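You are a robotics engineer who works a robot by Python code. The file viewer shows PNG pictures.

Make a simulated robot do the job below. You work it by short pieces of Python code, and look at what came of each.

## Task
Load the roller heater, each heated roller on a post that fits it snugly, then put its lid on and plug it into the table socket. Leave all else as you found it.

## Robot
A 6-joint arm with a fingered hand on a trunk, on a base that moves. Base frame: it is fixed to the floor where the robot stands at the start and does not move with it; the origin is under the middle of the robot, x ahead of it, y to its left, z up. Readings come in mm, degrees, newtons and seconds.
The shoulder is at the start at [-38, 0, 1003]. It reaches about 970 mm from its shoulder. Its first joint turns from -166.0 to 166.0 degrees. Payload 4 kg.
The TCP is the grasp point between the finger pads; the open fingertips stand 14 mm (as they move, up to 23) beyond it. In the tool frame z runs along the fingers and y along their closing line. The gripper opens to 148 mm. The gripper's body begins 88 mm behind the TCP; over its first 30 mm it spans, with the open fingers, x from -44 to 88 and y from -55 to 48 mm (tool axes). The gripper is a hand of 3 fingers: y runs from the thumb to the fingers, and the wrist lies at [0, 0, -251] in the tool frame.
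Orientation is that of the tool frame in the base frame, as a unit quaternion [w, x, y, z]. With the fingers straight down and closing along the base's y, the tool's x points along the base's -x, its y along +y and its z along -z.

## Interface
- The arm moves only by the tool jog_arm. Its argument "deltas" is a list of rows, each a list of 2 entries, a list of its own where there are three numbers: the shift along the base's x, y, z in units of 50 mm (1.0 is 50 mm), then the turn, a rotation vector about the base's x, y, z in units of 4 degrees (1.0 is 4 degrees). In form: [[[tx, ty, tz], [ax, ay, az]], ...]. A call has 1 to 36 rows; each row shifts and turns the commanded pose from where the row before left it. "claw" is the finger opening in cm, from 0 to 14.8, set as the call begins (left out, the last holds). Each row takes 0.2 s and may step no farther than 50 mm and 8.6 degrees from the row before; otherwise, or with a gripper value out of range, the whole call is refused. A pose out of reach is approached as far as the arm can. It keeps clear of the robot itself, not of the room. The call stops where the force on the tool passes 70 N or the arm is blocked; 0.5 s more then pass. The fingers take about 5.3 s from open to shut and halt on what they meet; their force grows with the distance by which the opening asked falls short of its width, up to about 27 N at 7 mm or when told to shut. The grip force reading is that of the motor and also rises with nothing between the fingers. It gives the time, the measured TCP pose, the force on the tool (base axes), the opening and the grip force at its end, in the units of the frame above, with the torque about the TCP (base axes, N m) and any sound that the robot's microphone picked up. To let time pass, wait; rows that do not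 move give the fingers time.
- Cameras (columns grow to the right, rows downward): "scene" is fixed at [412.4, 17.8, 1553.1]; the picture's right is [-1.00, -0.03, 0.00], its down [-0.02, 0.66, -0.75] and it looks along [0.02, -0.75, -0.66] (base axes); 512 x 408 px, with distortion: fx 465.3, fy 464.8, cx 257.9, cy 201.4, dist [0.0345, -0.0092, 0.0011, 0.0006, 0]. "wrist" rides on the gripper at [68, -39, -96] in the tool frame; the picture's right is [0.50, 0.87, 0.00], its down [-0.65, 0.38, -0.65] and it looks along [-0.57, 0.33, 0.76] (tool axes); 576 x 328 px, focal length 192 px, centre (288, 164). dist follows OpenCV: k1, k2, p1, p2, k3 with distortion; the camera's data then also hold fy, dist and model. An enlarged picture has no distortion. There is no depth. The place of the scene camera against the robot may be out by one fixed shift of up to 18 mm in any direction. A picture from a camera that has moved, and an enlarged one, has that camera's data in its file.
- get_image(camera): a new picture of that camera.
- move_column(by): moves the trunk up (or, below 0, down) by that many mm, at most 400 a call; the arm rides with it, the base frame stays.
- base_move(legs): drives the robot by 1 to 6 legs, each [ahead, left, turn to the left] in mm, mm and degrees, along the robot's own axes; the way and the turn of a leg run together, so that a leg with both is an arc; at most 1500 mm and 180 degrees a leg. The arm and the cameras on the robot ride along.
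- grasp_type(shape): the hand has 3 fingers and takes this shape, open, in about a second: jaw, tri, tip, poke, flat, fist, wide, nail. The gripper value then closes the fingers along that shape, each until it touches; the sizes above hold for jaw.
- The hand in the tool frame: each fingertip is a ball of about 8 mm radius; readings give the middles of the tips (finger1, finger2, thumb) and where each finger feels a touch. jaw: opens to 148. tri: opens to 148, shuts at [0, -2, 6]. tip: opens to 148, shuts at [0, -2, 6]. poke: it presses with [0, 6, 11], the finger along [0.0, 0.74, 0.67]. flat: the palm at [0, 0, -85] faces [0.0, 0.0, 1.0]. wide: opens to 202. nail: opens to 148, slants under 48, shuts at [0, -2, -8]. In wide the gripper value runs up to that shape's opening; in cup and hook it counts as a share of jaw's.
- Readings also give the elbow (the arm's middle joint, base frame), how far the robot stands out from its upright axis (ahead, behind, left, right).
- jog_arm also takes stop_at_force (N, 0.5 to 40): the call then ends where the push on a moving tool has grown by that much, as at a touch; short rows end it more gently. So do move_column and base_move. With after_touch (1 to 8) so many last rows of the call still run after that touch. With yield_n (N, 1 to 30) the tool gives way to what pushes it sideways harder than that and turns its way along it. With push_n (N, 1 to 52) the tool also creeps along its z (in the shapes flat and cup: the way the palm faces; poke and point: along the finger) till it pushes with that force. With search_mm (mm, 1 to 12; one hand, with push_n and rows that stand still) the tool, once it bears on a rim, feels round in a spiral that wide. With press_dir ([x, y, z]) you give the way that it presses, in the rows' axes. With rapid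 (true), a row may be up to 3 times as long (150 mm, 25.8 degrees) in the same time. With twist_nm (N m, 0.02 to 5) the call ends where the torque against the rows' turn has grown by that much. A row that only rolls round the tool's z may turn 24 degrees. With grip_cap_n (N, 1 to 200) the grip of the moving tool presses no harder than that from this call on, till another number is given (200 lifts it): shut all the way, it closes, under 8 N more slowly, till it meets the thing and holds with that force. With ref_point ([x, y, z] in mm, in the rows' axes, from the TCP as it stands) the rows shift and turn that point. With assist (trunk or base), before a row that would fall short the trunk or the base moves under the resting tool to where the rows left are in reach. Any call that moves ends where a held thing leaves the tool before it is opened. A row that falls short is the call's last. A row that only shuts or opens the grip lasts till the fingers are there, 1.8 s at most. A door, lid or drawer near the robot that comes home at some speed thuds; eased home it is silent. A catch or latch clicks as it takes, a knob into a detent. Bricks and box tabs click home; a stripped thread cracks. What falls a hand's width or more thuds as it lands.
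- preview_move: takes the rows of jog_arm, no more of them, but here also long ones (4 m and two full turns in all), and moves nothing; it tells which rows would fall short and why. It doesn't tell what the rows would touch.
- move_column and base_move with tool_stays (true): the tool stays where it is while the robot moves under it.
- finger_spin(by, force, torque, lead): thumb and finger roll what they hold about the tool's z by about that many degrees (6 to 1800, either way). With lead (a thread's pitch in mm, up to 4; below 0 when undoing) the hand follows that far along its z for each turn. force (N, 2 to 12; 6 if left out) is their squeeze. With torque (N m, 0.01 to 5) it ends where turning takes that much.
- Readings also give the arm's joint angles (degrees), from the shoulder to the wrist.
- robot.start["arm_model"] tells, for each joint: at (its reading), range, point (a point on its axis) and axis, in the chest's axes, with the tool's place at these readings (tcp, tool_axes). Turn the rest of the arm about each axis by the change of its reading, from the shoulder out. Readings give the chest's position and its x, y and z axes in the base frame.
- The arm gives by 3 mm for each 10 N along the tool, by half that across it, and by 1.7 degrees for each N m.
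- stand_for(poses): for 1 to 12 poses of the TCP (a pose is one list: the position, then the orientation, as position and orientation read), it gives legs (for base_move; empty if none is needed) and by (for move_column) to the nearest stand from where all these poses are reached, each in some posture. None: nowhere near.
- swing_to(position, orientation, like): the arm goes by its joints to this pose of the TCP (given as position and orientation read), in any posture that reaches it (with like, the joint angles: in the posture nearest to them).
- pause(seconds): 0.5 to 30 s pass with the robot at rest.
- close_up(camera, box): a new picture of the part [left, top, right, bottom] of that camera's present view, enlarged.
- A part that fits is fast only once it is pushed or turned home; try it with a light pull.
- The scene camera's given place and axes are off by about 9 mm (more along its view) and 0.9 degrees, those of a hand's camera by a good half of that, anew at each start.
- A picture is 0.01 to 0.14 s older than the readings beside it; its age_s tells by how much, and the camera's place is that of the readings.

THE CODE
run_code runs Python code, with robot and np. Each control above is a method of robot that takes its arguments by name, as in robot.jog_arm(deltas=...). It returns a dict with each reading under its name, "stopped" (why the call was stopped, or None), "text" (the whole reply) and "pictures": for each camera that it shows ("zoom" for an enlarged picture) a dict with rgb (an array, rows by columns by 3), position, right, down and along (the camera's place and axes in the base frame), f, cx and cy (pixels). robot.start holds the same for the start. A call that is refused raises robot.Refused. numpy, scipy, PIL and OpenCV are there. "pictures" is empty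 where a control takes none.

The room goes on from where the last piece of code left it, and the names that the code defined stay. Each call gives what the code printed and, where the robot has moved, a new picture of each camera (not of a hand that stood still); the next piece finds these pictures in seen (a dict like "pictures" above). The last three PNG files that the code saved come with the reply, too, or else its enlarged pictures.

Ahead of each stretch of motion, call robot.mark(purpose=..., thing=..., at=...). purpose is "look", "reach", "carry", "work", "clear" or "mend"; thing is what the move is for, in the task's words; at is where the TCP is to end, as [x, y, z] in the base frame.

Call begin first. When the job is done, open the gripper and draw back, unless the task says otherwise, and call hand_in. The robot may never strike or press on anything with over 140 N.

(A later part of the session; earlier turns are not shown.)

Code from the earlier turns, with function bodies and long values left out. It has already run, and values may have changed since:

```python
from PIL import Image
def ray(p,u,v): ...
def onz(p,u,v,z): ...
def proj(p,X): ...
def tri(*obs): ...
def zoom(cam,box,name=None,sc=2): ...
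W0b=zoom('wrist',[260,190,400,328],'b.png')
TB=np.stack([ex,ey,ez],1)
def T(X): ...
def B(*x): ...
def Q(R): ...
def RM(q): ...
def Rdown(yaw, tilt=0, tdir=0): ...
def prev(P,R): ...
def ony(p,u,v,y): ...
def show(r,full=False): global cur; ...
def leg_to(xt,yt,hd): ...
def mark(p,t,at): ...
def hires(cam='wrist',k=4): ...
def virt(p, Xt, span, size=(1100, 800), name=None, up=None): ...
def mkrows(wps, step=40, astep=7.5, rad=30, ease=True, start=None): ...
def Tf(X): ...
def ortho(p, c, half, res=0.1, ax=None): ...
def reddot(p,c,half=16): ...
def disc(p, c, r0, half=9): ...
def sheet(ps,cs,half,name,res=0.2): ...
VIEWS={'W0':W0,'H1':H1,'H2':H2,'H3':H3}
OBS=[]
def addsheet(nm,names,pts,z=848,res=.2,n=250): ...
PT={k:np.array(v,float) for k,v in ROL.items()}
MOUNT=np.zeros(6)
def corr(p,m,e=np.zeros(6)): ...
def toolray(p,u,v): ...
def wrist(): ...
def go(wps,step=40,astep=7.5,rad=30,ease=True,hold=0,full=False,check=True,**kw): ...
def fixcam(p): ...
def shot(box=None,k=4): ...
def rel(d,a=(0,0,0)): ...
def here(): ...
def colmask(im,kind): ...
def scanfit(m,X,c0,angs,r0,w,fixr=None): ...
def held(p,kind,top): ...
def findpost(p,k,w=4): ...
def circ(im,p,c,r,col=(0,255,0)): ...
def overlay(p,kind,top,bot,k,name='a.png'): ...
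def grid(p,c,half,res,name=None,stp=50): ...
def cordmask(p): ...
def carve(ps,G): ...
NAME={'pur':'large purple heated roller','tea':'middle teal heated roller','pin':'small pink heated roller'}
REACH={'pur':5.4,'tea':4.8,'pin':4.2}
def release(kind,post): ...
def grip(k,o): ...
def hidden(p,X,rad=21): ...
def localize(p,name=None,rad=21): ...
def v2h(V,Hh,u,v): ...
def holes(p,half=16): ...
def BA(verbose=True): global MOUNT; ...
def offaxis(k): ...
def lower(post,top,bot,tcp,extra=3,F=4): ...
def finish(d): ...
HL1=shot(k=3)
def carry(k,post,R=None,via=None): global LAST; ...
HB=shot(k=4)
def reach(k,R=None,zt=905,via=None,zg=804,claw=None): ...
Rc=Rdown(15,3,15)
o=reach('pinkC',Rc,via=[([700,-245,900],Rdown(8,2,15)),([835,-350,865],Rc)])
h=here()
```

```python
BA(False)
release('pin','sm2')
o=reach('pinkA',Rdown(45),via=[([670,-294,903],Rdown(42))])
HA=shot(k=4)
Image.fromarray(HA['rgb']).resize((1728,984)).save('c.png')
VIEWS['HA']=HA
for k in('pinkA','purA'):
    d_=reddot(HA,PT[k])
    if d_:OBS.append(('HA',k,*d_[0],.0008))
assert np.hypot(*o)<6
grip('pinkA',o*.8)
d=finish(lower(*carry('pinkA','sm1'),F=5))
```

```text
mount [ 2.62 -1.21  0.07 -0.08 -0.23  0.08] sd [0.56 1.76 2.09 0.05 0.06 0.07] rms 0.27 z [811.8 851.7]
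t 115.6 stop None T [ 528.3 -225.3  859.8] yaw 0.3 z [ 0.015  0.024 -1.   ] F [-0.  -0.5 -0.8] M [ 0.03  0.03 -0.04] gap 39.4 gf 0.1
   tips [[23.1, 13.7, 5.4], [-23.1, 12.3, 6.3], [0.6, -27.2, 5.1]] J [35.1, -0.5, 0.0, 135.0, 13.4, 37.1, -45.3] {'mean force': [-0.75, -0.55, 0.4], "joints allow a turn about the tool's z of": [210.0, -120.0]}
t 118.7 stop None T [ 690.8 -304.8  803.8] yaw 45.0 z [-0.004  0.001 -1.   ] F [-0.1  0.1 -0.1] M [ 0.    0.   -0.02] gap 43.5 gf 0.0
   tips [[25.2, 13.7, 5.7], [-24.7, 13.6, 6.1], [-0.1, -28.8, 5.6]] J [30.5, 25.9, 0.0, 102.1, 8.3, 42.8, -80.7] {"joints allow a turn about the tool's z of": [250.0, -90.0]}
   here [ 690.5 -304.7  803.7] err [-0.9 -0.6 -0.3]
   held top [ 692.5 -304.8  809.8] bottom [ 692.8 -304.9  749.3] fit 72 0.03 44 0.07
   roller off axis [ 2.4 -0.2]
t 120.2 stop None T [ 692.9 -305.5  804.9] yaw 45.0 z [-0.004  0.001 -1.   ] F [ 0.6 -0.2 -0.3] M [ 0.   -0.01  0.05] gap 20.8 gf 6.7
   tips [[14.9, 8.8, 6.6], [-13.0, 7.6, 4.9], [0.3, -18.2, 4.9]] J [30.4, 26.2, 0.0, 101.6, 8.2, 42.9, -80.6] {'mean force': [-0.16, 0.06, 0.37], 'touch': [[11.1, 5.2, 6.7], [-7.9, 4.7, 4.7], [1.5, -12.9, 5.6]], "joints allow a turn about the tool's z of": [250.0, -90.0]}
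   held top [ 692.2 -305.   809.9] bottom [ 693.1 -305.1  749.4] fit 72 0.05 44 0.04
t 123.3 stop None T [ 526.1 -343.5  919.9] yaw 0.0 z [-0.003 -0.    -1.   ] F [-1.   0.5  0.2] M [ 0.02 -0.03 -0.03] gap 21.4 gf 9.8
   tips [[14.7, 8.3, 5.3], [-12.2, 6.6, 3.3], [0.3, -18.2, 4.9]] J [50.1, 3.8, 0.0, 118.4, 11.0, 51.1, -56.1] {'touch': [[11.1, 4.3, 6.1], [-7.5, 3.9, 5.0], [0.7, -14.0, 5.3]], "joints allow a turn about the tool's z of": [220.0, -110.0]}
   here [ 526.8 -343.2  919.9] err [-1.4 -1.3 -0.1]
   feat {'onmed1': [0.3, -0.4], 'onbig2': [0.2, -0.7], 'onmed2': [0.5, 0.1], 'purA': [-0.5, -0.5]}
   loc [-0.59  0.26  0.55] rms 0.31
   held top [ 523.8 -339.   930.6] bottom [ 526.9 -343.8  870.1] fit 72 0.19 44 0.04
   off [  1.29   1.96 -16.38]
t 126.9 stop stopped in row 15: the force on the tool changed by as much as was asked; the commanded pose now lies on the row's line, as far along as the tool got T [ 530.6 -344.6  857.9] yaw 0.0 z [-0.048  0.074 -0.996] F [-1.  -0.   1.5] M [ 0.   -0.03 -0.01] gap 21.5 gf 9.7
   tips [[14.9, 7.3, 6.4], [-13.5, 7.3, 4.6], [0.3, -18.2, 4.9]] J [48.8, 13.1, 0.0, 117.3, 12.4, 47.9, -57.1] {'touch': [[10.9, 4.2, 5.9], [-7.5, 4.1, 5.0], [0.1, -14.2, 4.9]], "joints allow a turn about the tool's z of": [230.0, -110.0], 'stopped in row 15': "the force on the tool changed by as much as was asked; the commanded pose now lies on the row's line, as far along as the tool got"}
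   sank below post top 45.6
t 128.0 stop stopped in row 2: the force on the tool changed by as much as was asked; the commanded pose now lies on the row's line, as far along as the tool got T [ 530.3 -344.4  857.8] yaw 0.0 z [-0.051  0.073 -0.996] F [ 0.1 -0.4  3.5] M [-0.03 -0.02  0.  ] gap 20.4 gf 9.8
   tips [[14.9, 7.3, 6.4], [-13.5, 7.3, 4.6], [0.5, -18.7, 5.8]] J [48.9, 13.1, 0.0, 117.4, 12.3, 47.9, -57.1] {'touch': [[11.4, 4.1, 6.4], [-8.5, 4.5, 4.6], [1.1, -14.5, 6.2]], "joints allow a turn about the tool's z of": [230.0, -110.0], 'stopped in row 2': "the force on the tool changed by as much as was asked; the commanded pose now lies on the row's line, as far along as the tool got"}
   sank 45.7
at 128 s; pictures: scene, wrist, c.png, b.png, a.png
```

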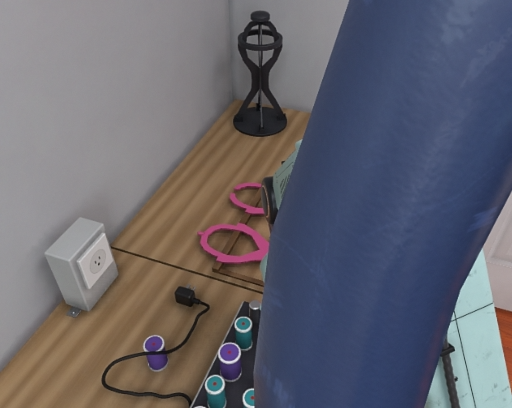

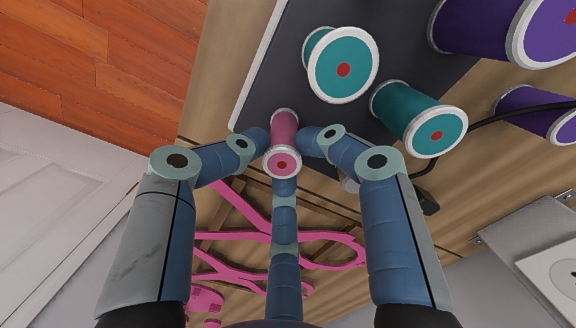

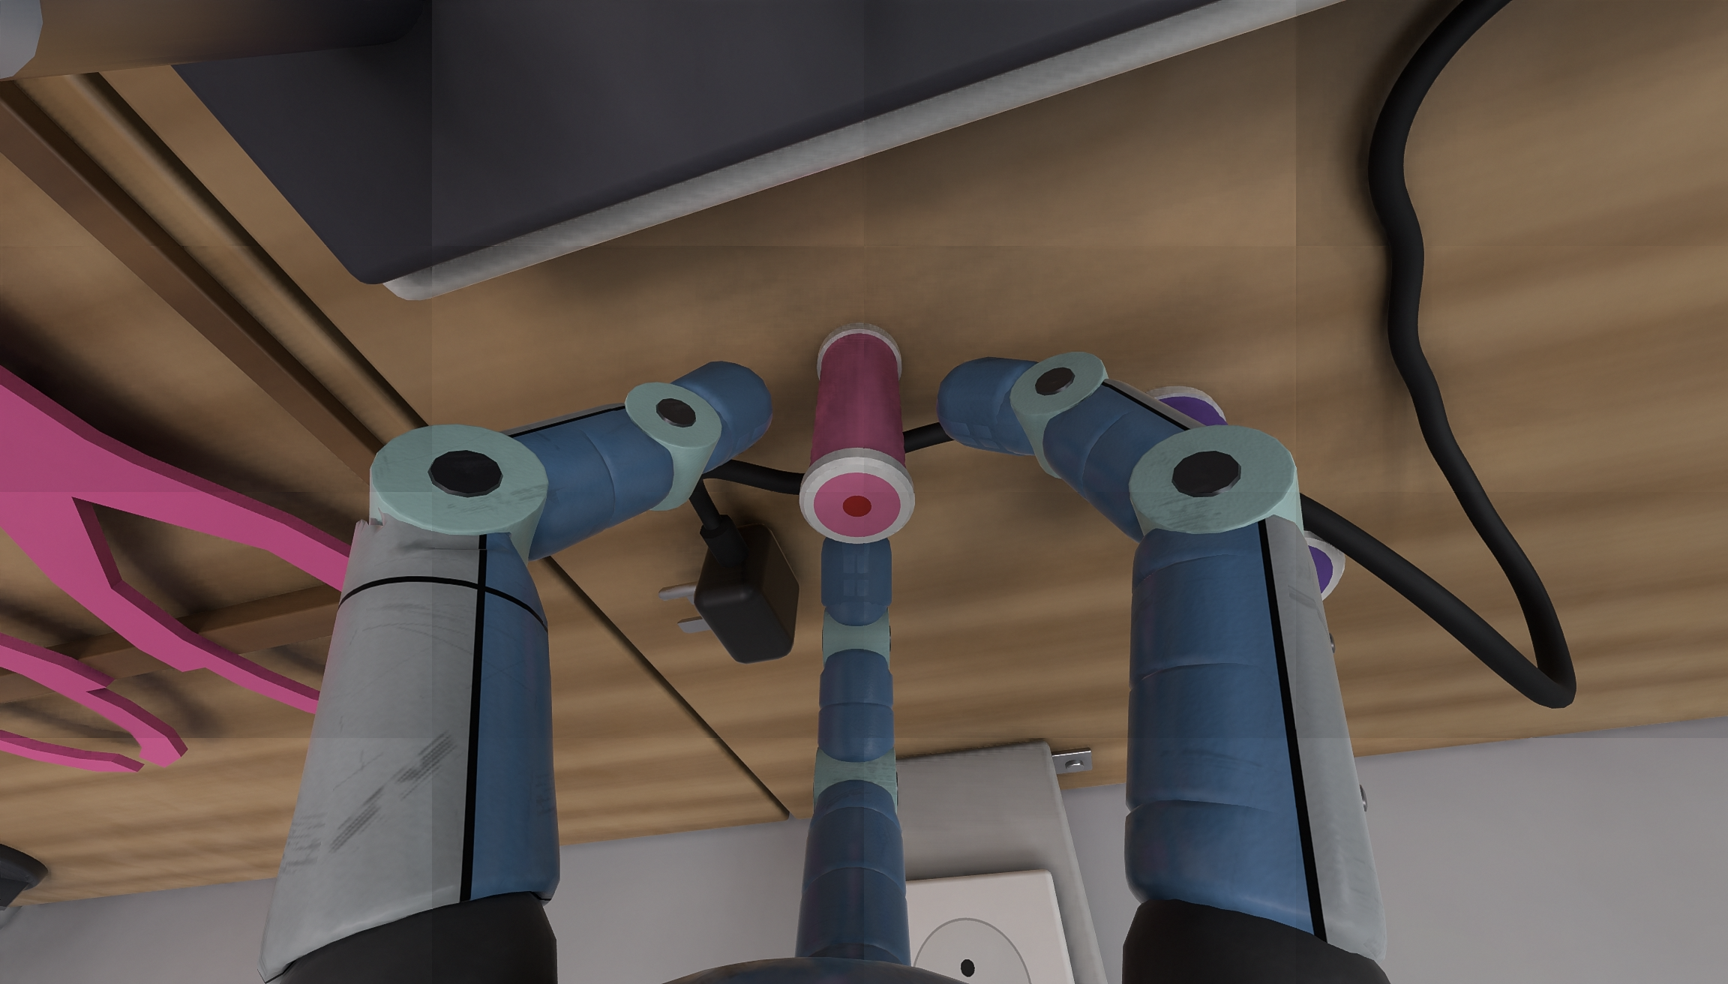

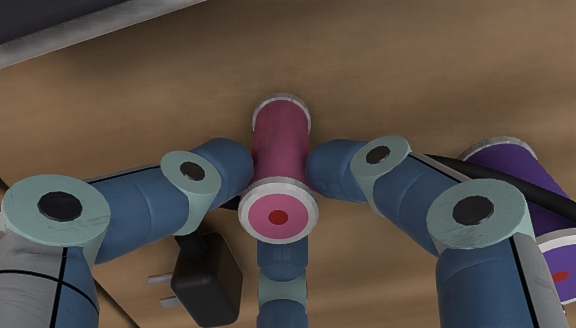

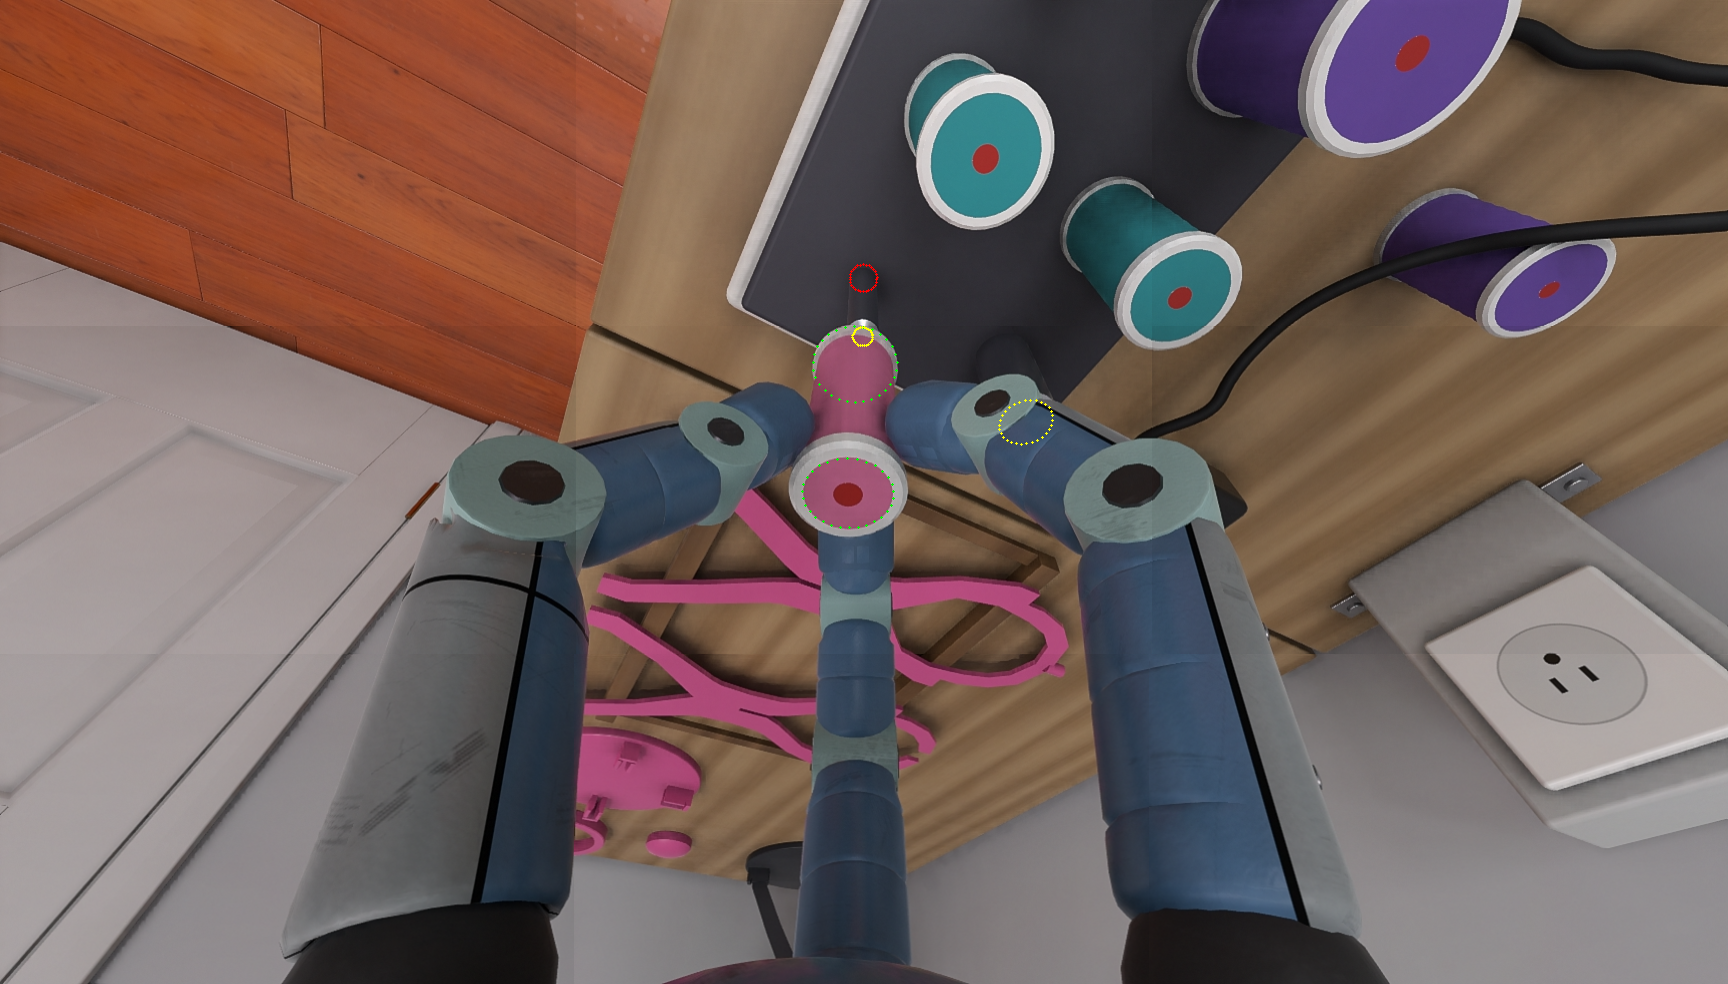

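```python
BA(False)
xs,ys,zs=np.meshgrid(np.arange(690,810,1.5),np.arange(-280,-120,1.5),np.arange(752,850,1.5),indexing='ij');G=np.stack([xs,ys,zs],-1).reshape(-1,3)
vv=['W0','H1','H3','P1','Pmed1','Pmed2','Psm1','Psm2','HA','Pbig3','Psm3','Pmed3']
cnt=carve([VIEWS[v] for v in vv],G);print(np.bincount(cnt))
cord=[]
for y in np.arange(-270,-140,6):
    m=(abs(G[:,1]-y)<1.6)&((G[:,2]>775)|(y<-225));mx=cnt[m].max();q=G[m&(cnt>=mx-1)&(cnt>=min(mx,7))].mean(0);cord.append(q)
    d_=q-PT['purA'];print(q.round(0),mx,'r',np.hypot(*d_[:2]).round(0),'ang',(np.degrees(np.arctan2(d_[1],d_[0]))%360).round(0))
cord=np.array(cord)
def fingerpts(gap):
    r=gap/2+8;ch=np.array([[r,6,8.5],[r+12,-14,10],[r*.55+40,-46,13],[38,-95,14]]);out=[]
    for i in range(3):
        for t in np.linspace(0,1,8):out.append(ch[i]*(1-t)+ch[i+1]*t)
    return np.array([[q[0]*np.cos(a),q[0]*np.sin(a),q[1],q[2]] for a in np.radians([30,150,270]) for q in out])
for yaw in range(-60,61,10):
    res=[]
    for zg in(804,808):
        cl=99
        for gap in(34,42,50):
            F=fingerpts(gap)
            for dz in(range(0,50,5) if gap==50 else [0]):
                P=F[:,:3]@(TB.T@Rdown(yaw)).T+[*PT['purA'][:2],zg+dz];cl=min(cl,(np.linalg.norm(P[:,None]-cord[None],axis=2)-F[:,3:4]-3).min())
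        res.append(round(cl,1))
    print(yaw,res)
```

```text
mount [ 2.51 -1.19  0.19 -0.08 -0.22  0.08] sd [0.52 1.76 2.08 0.05 0.06 0.07] rms 0.26 z [811.6 851.6]
[219354 181923  92429  35173  14297   7784   4594   2971   2820   2365
   1093    143     14]
[ 707. -270.  771.] 9 r 61.0 ang 235.0
[ 707. -264.  773.] 9 r 56.0 ang 232.0
[ 707. -258.  776.] 9 r 52.0 ang 227.0
[ 709. -252.  778.] 9 r 46.0 ang 224.0
[ 711. -246.  780.] 9 r 41.0 ang 220.0
[ 713. -240.  782.] 9 r 35.0 ang 214.0
[ 715. -234.  785.] 9 r 30.0 ang 207.0
[ 718. -228.  790.] 10 r 25.0 ang 198.0
[ 720. -222.  794.] 12 r 23.0 ang 185.0
[ 722. -216.  801.] 11 r 21.0 ang 168.0
[ 723. -210.  810.] 11 r 22.0 ang 152.0
[ 726. -204.  815.] 11 r 22.0 ang 134.0
[ 732. -198.  821.] 10 r 24.0 ang 114.0
[ 738. -192.  826.] 10 r 28.0 ang 98.0
[ 745. -186.  829.] 10 r 34.0 ang 85.0
[ 751. -180.  831.] 9 r 41.0 ang 77.0
[ 759. -174.  831.] 9 r 49.0 ang 70.0
[ 766. -168.  831.] 9 r 57.0 ang 66.0
[ 775. -162.  828.] 9 r 67.0 ang 61.0
[ 781. -156.  825.] 9 r 75.0 ang 59.0
[ 785. -150.  821.] 9 r 82.0 ang 58.0
[ 789. -144.  816.] 10 r 90.0 ang 58.0
-60 [np.float64(-2.2), np.float64(-2.3)]
-50 [np.float64(-1.3), np.float64(-3.1)]
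-40 [np.float64(-1.6), np.float64(-3.2)]
-30 [np.float64(-3.0), np.float64(-4.8)]
-20 [np.float64(-5.5), np.float64(-6.1)]
-10 [np.float64(-6.4), np.float64(-7.2)]
0 [np.float64(-6.3), np.float64(-5.2)]
10 [np.float64(-12.9), np.float64(-13.4)]
20 [np.float64(-10.6), np.float64(-11.7)]
30 [np.float64(-8.3), np.float64(-8.6)]
40 [np.float64(-6.4), np.float64(-6.7)]
50 [np.float64(-3.3), np.float64(-3.5)]
60 [np.float64(-2.2), np.float64(-2.3)]
at 128 s; pictures: none, as the robot has not moved
```

```python
release('pin','sm1')
c=PT['purA'];h=here();mark('reach',NAME['pur'],[c[0],c[1],805])
go([([h[0],h[1],905],None),([c[0]+4,c[1]-4,895],Rdown(0)),([c[0]+4,c[1]-4,832],Rdown(0)),([c[0],c[1],805],Rdown(28))],rad=24,step=30,astep=6,claw=5.8)
HP=shot(k=3);Image.fromarray(HP['rgb']).save('a.png')
zoom('scene',[90,290,220,400],'b.png');
```

```text
t 128.9 stop None T [ 531.2 -345.2  858.7] yaw 0.0 z [-0.051  0.076 -0.996] F [ 0.2 -0.3  0.2] M [0.01 0.01 0.03] gap 36.8 gf 0.1
   tips [[23.0, 12.9, 5.7], [-21.5, 11.5, 5.4], [-0.2, -28.0, 5.4]] J [48.8, 13.2, 0.0, 117.3, 12.4, 47.8, -57.1] {'mean force': [0.03, 0.23, 1.3], "joints allow a turn about the tool's z of": [230.0, -110.0]}
t 133.2 stop None T [ 741.7 -220.3  805. ] yaw 28.0 z [ 0.001  0.004 -1.   ] F [-0.2  0.6  1.9] M [ 0.07  0.   -0.02] gap 57.2 gf 0.0
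   tips [[32.1, 19.1, 6.0], [-32.2, 19.1, 6.7], [0.1, -37.1, 6.6]] J [19.3, 26.4, 0.0, 99.3, 5.6, 43.8, -50.7] {"joints allow a turn about the tool's z of": [220.0, -120.0]}
   here [ 741.9 -219.5  804.4] err [-0.1  1.  -0.6]
at 133 s; pictures: scene, wrist, a.png, b.png
```

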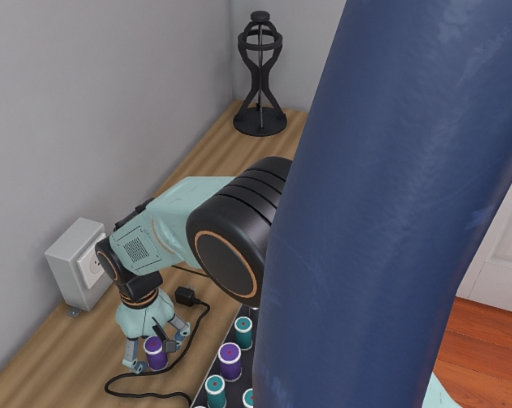

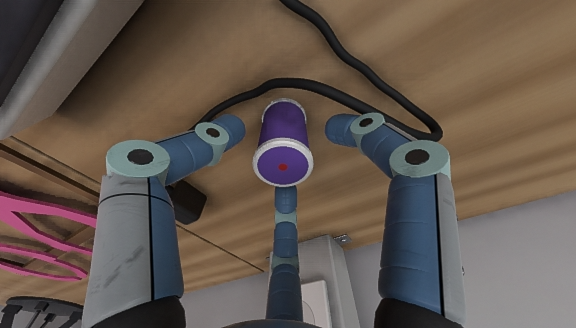

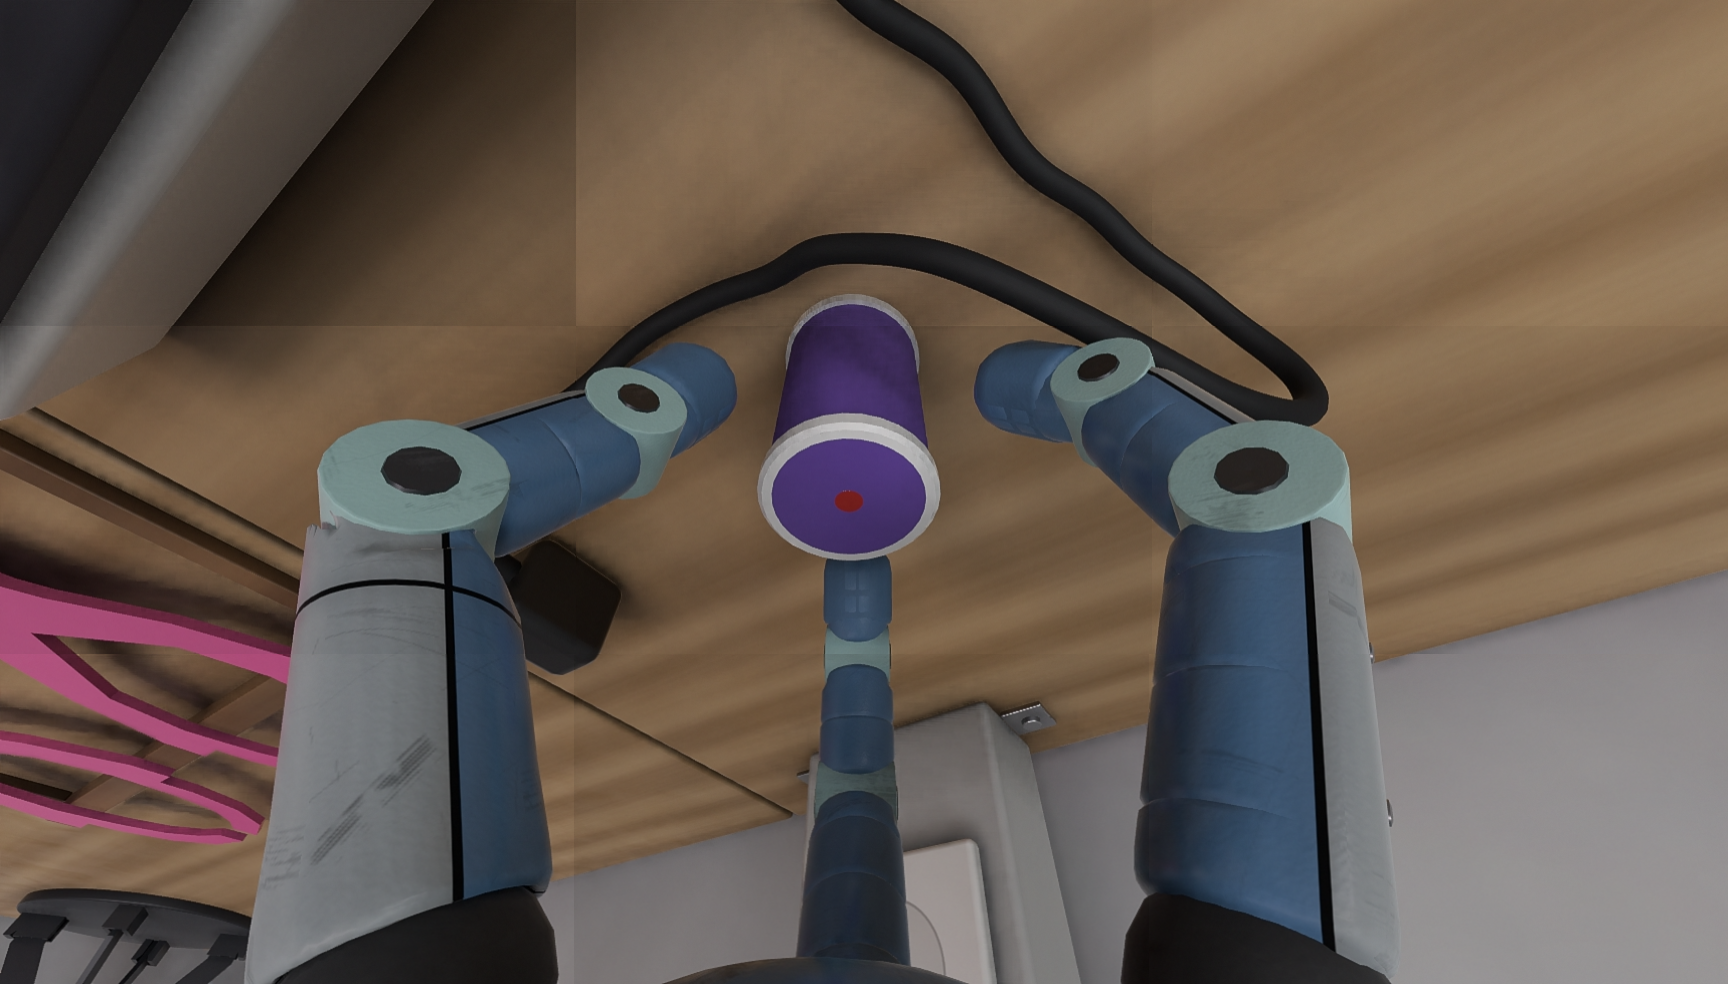

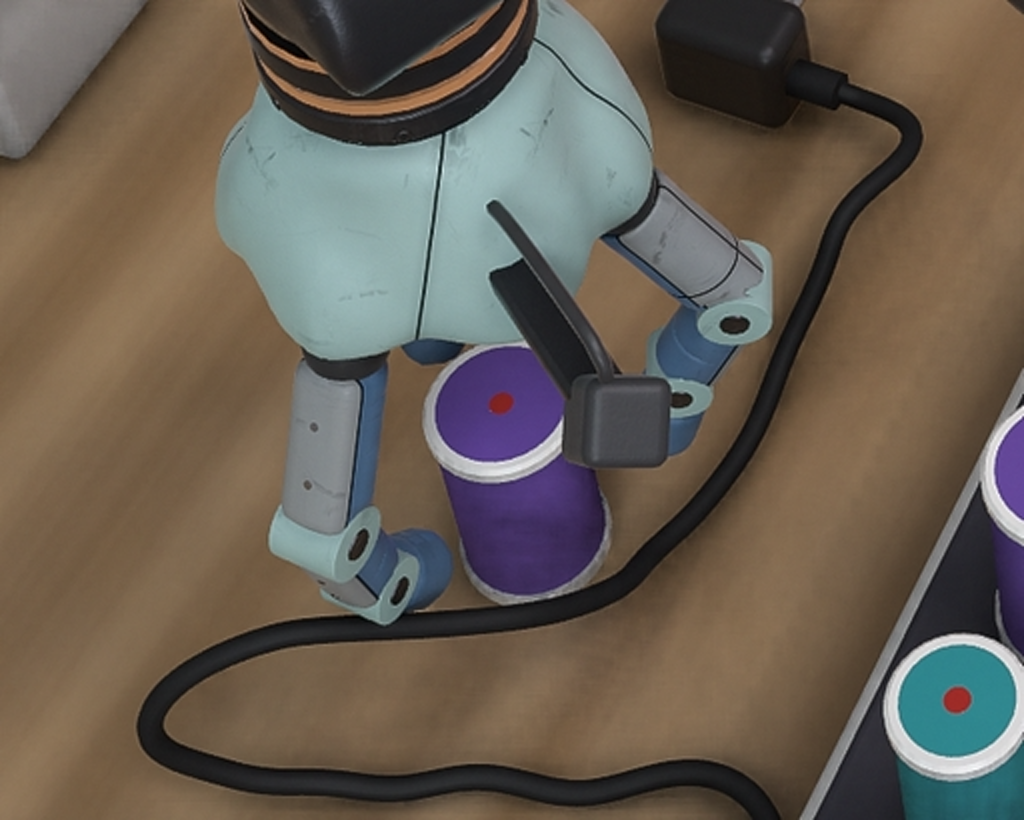

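```python
o=offaxis('purA')
grip('purA',o*.7)
h=here()
L=carry('purA','big1',Rdown(-22),via=[([h[0]+6,h[1]-6,905],None),([h[0]-35,h[1]-35,942],Rdown(18))])
d=finish(lower(*L,F=5))
```

```text
held top [ 742.8 -220.5  809.3] bottom [ 743.2 -220.7  748.8] fit 72 0.04 44 0.04
   roller off axis [ 0.7 -1.9]
t 134.6 stop None T [ 742.2 -222.9  803.6] yaw 27.8 z [ 0.002 -0.001 -1.   ] F [0.5 0.7 0.4] M [ 0.02 -0.   -0.02] gap 31.4 gf 10.3
   tips [[22.0, 13.4, 5.9], [-18.8, 11.9, 6.6], [0.6, -23.8, 5.5]] J [19.5, 26.4, 0.0, 99.2, 5.6, 43.8, -50.8] {'mean force': [-0.16, -0.1, 0.66], 'touch': [[16.7, 10.3, 5.5], [-15.3, 7.5, 5.6], [1.2, -18.2, 6.8]], "joints allow a turn about the tool's z of": [220.0, -120.0]}
   held top [ 743.1 -220.3  809.9] bottom [ 744.7 -223.2  749.4] fit 72 0.04 44 0.6
t 137.6 stop None T [ 592.5 -339.6  921.3] yaw -21.8 z [ 0.     0.006 -1.   ] F [-0.1  0.2 -0.3] M [-0.03 -0.   -0.02] gap 31.5 gf 10.0
   tips [[22.0, 13.4, 5.9], [-20.3, 10.8, 5.5], [0.6, -23.8, 5.5]] J [43.3, 9.2, 0.0, 109.4, 9.9, 53.8, -26.5] {'touch': [[17.1, 10.0, 5.9], [-14.9, 8.6, 5.3], [1.6, -17.4, 5.7]], "joints allow a turn about the tool's z of": [190.0, -140.0]}
   here [ 591.5 -339.6  920.7] err [-0.6  1.9  0.7]
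   feat {'onmed1': [-2.0, 0.0]}
   loc [1.77 0.01 0.06] rms 0.63
   new onsm1 [-0.6 -0.8 14.3]
   held top [ 594.1 -339.3  926.1] bottom [ 594.5 -339.6  865.6] fit 72 0.03 44 0.06
   off [ -2.41  -1.85 -12.13]
Traceback (most recent call last):
  File "code37", line 5, in <module>
    L=carry('purA','big1',Rdown(-22),via=[([h[0]+6,h[1]-6,905],None),([h[0]-35,h[1]-35,942],Rdown(18))])
  File "code30", line 10, in carry
    assert n>=2 and np.hypot(*off[:2])<6 and np.hypot(*(top-bot)[:2])<6
           ^^^^^^^^^^^^^^^^^^^^^^^^^^^^^^^^^^^^^^^^^^^^^^^^^^^^^^^^^^^^
AssertionError
at 138 s; pictures: scene, wrist, b.png, a.png
```

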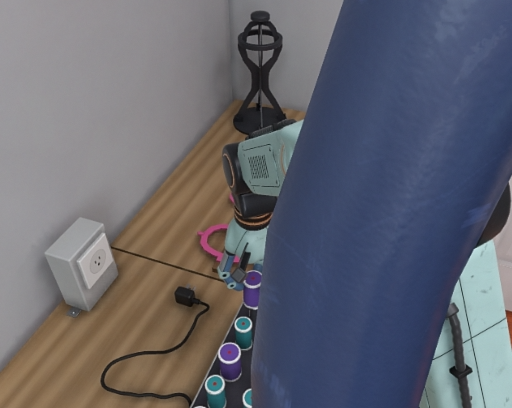

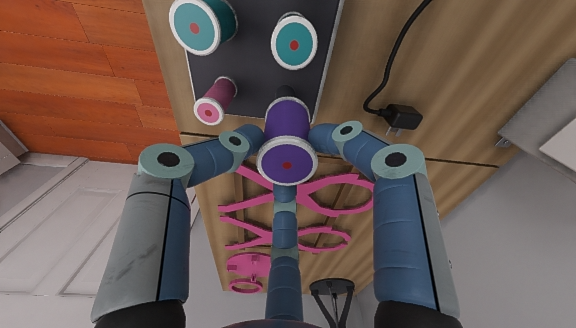

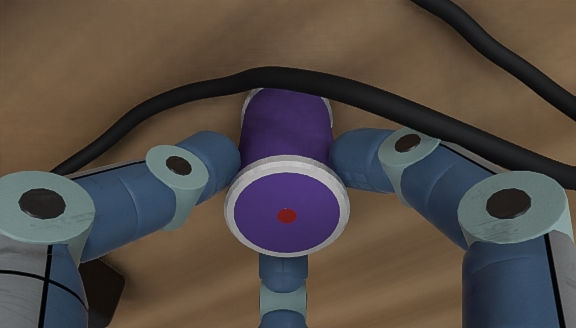

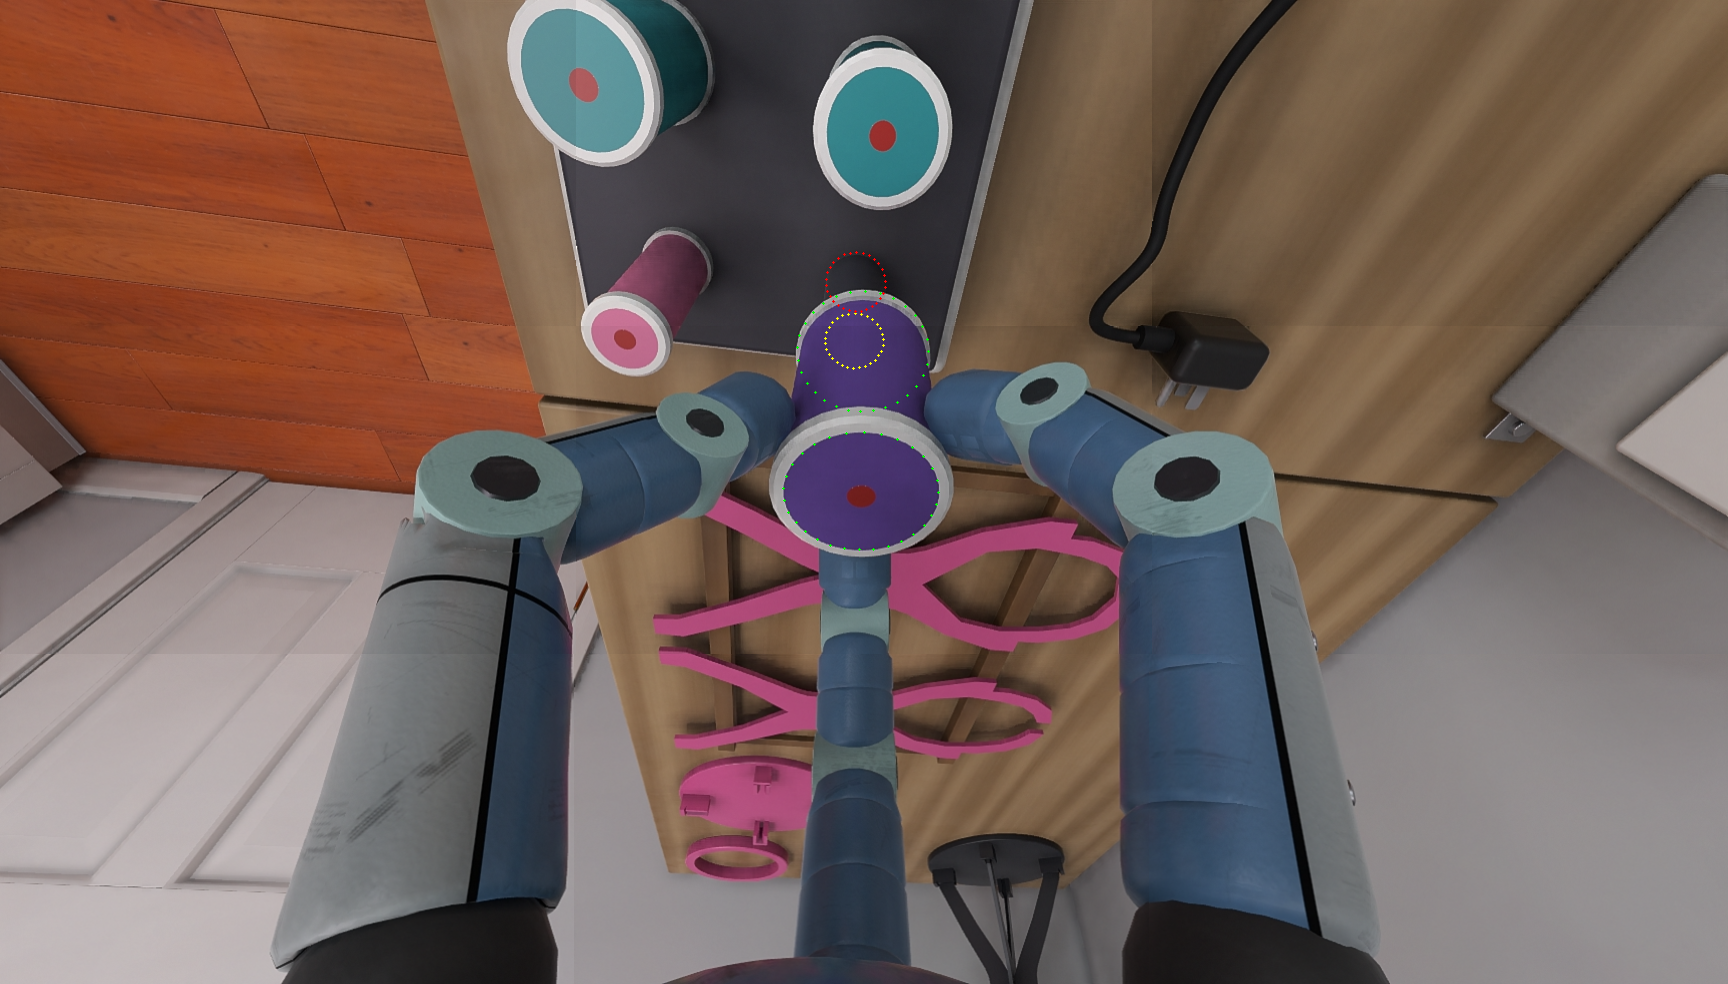

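```python
PZ1=shot([350,90,446,145])
d=finish(lower(*LAST,F=5))
PZ2=shot([360,90,504,172]);Image.fromarray(PZ2['rgb']).resize((1152,656)).save('c.png')
HQ=shot(k=3)
HL1.update(corr(HL1,MOUNT));W0b.update(corr(W0b,MOUNT))
grid(HL1,[780,200,749.5],130,.3,'a.png',stp=20)
VL=virt(W0b,[650,175,820],330,name='b.png')
```

```text
t 141.2 stop stopped in row 14: the force on the tool changed by as much as was asked; the commanded pose now lies on the row's line, as far along as the tool got T [ 590.3 -343.   860.1] yaw -21.7 z [-0.001  0.004 -1.   ] F [0.5 0.3 1.6] M [0.   0.02 0.01] gap 31.5 gf 10.3
   tips [[22.0, 13.4, 5.9], [-18.9, 10.5, 5.8], [0.7, -23.4, 5.9]] J [42.7, 14.4, 0.0, 113.1, 11.2, 44.9, -28.1] {'touch': [[17.8, 9.1, 5.8], [-15.0, 7.9, 5.8], [2.3, -18.1, 5.9]], "joints allow a turn about the tool's z of": [200.0, -140.0], 'stopped in row 14': "the force on the tool changed by as much as was asked; the commanded pose now lies on the row's line, as far along as the tool got"}
   sank below post top 48.9
at 141 s; pictures: scene, wrist, c.png, a.png, b.png
```

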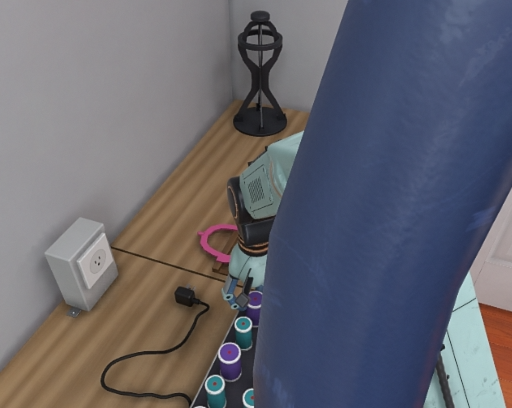

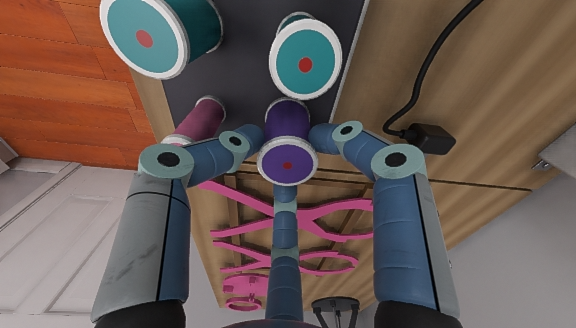

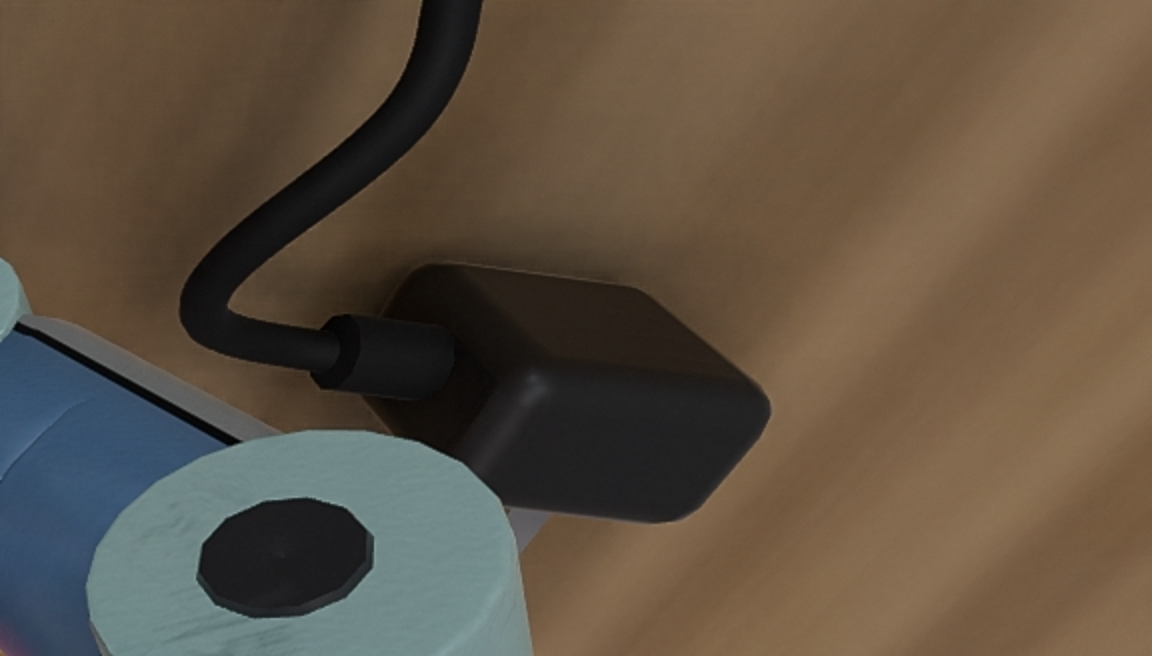

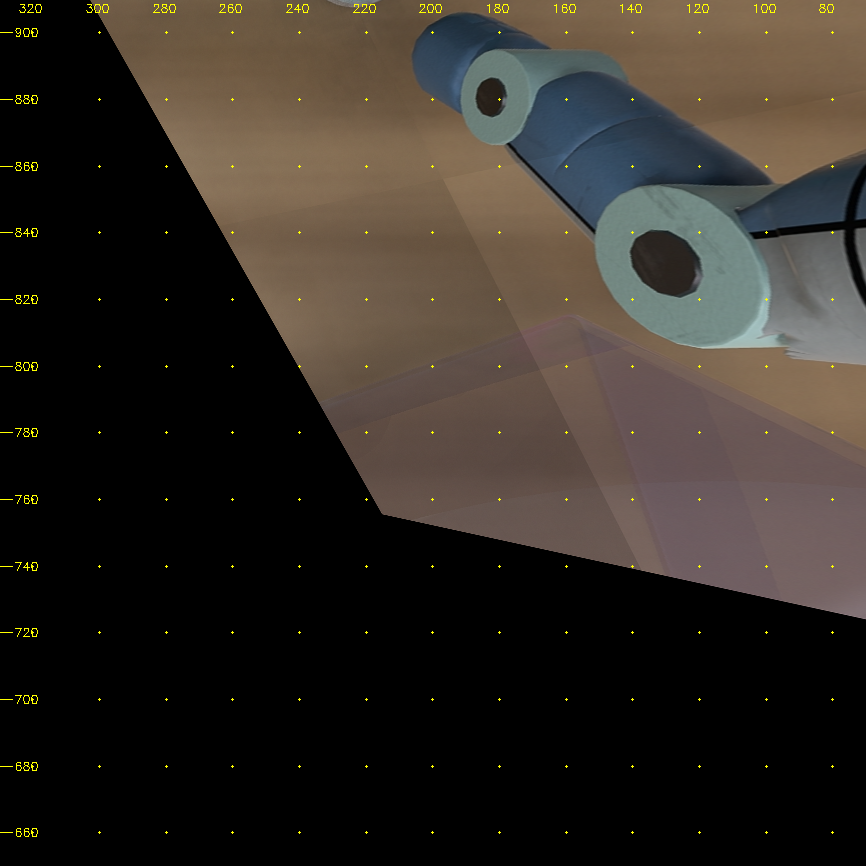

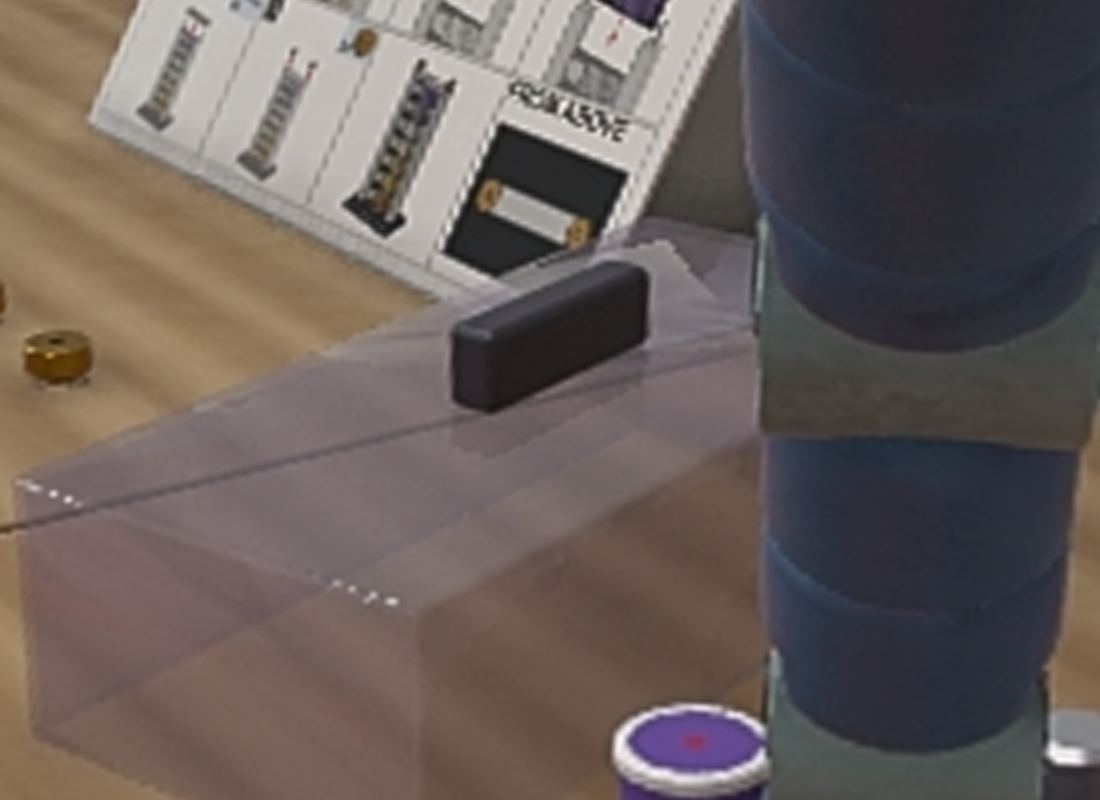

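```python
o_,d_=ray(VL,418,607);o_=Tf(o_);d_=Tf(d_);print('lid top corner',(o_+d_*(59-o_[1])/d_[1]).round(1))
o_,d_=ray(VL,550,297);o_=Tf(o_);d_=Tf(d_);print('handle top',(o_+d_*(173.5-o_[1])/d_[1]).round(1))
release('pur','big1')
h=here();mark('reach','lid',[648.7,178.5,855])
go([([h[0],h[1],925],None),([652,168,930],Rdown(-71))],rad=35,step=38,claw=4.4)
HL2=shot(k=4);Image.fromarray(HL2['rgb']).resize((1728,984)).save('a.png')
grid(HL2,[650,173,749.5],190,.35,'b.png',stp=20);
```

```text
lid top corner [533.6  59.  826.9]
handle top [649.  173.5 853.2]
t 142.4 stop None T [ 590.2 -343.   859.7] yaw -21.7 z [-0.001  0.004 -1.   ] F [ 0.8 -0.1 -0.3] M [ 0.01 -0.02  0.02] gap 49.0 gf 0.0
   tips [[28.0, 17.1, 6.9], [-28.9, 15.4, 6.0], [-0.1, -33.4, 5.4]] J [42.7, 14.4, 0.0, 113.2, 11.2, 44.8, -28.1] {'mean force': [0.33, -0.17, 1.06], "joints allow a turn about the tool's z of": [200.0, -140.0]}
t 146.5 stop None T [654.5 169.  931.6] yaw -71.1 z [ 0.004 -0.005 -1.   ] F [-0.4 -0.   1.1] M [0.   0.   0.01] gap 45.3 gf 0.0
   tips [[26.0, 14.8, 5.9], [-25.9, 15.2, 5.4], [-0.2, -29.8, 5.9]] J [-31.5, 9.3, 0.0, 105.2, -7.5, 56.1, 106.7] {"joints allow a turn about the tool's z of": [60.0, -280.0]}
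   here [653.9 168.7 931.1] err [1.9 0.7 1.1]
at 146 s; pictures: scene, wrist, a.png, b.png
```

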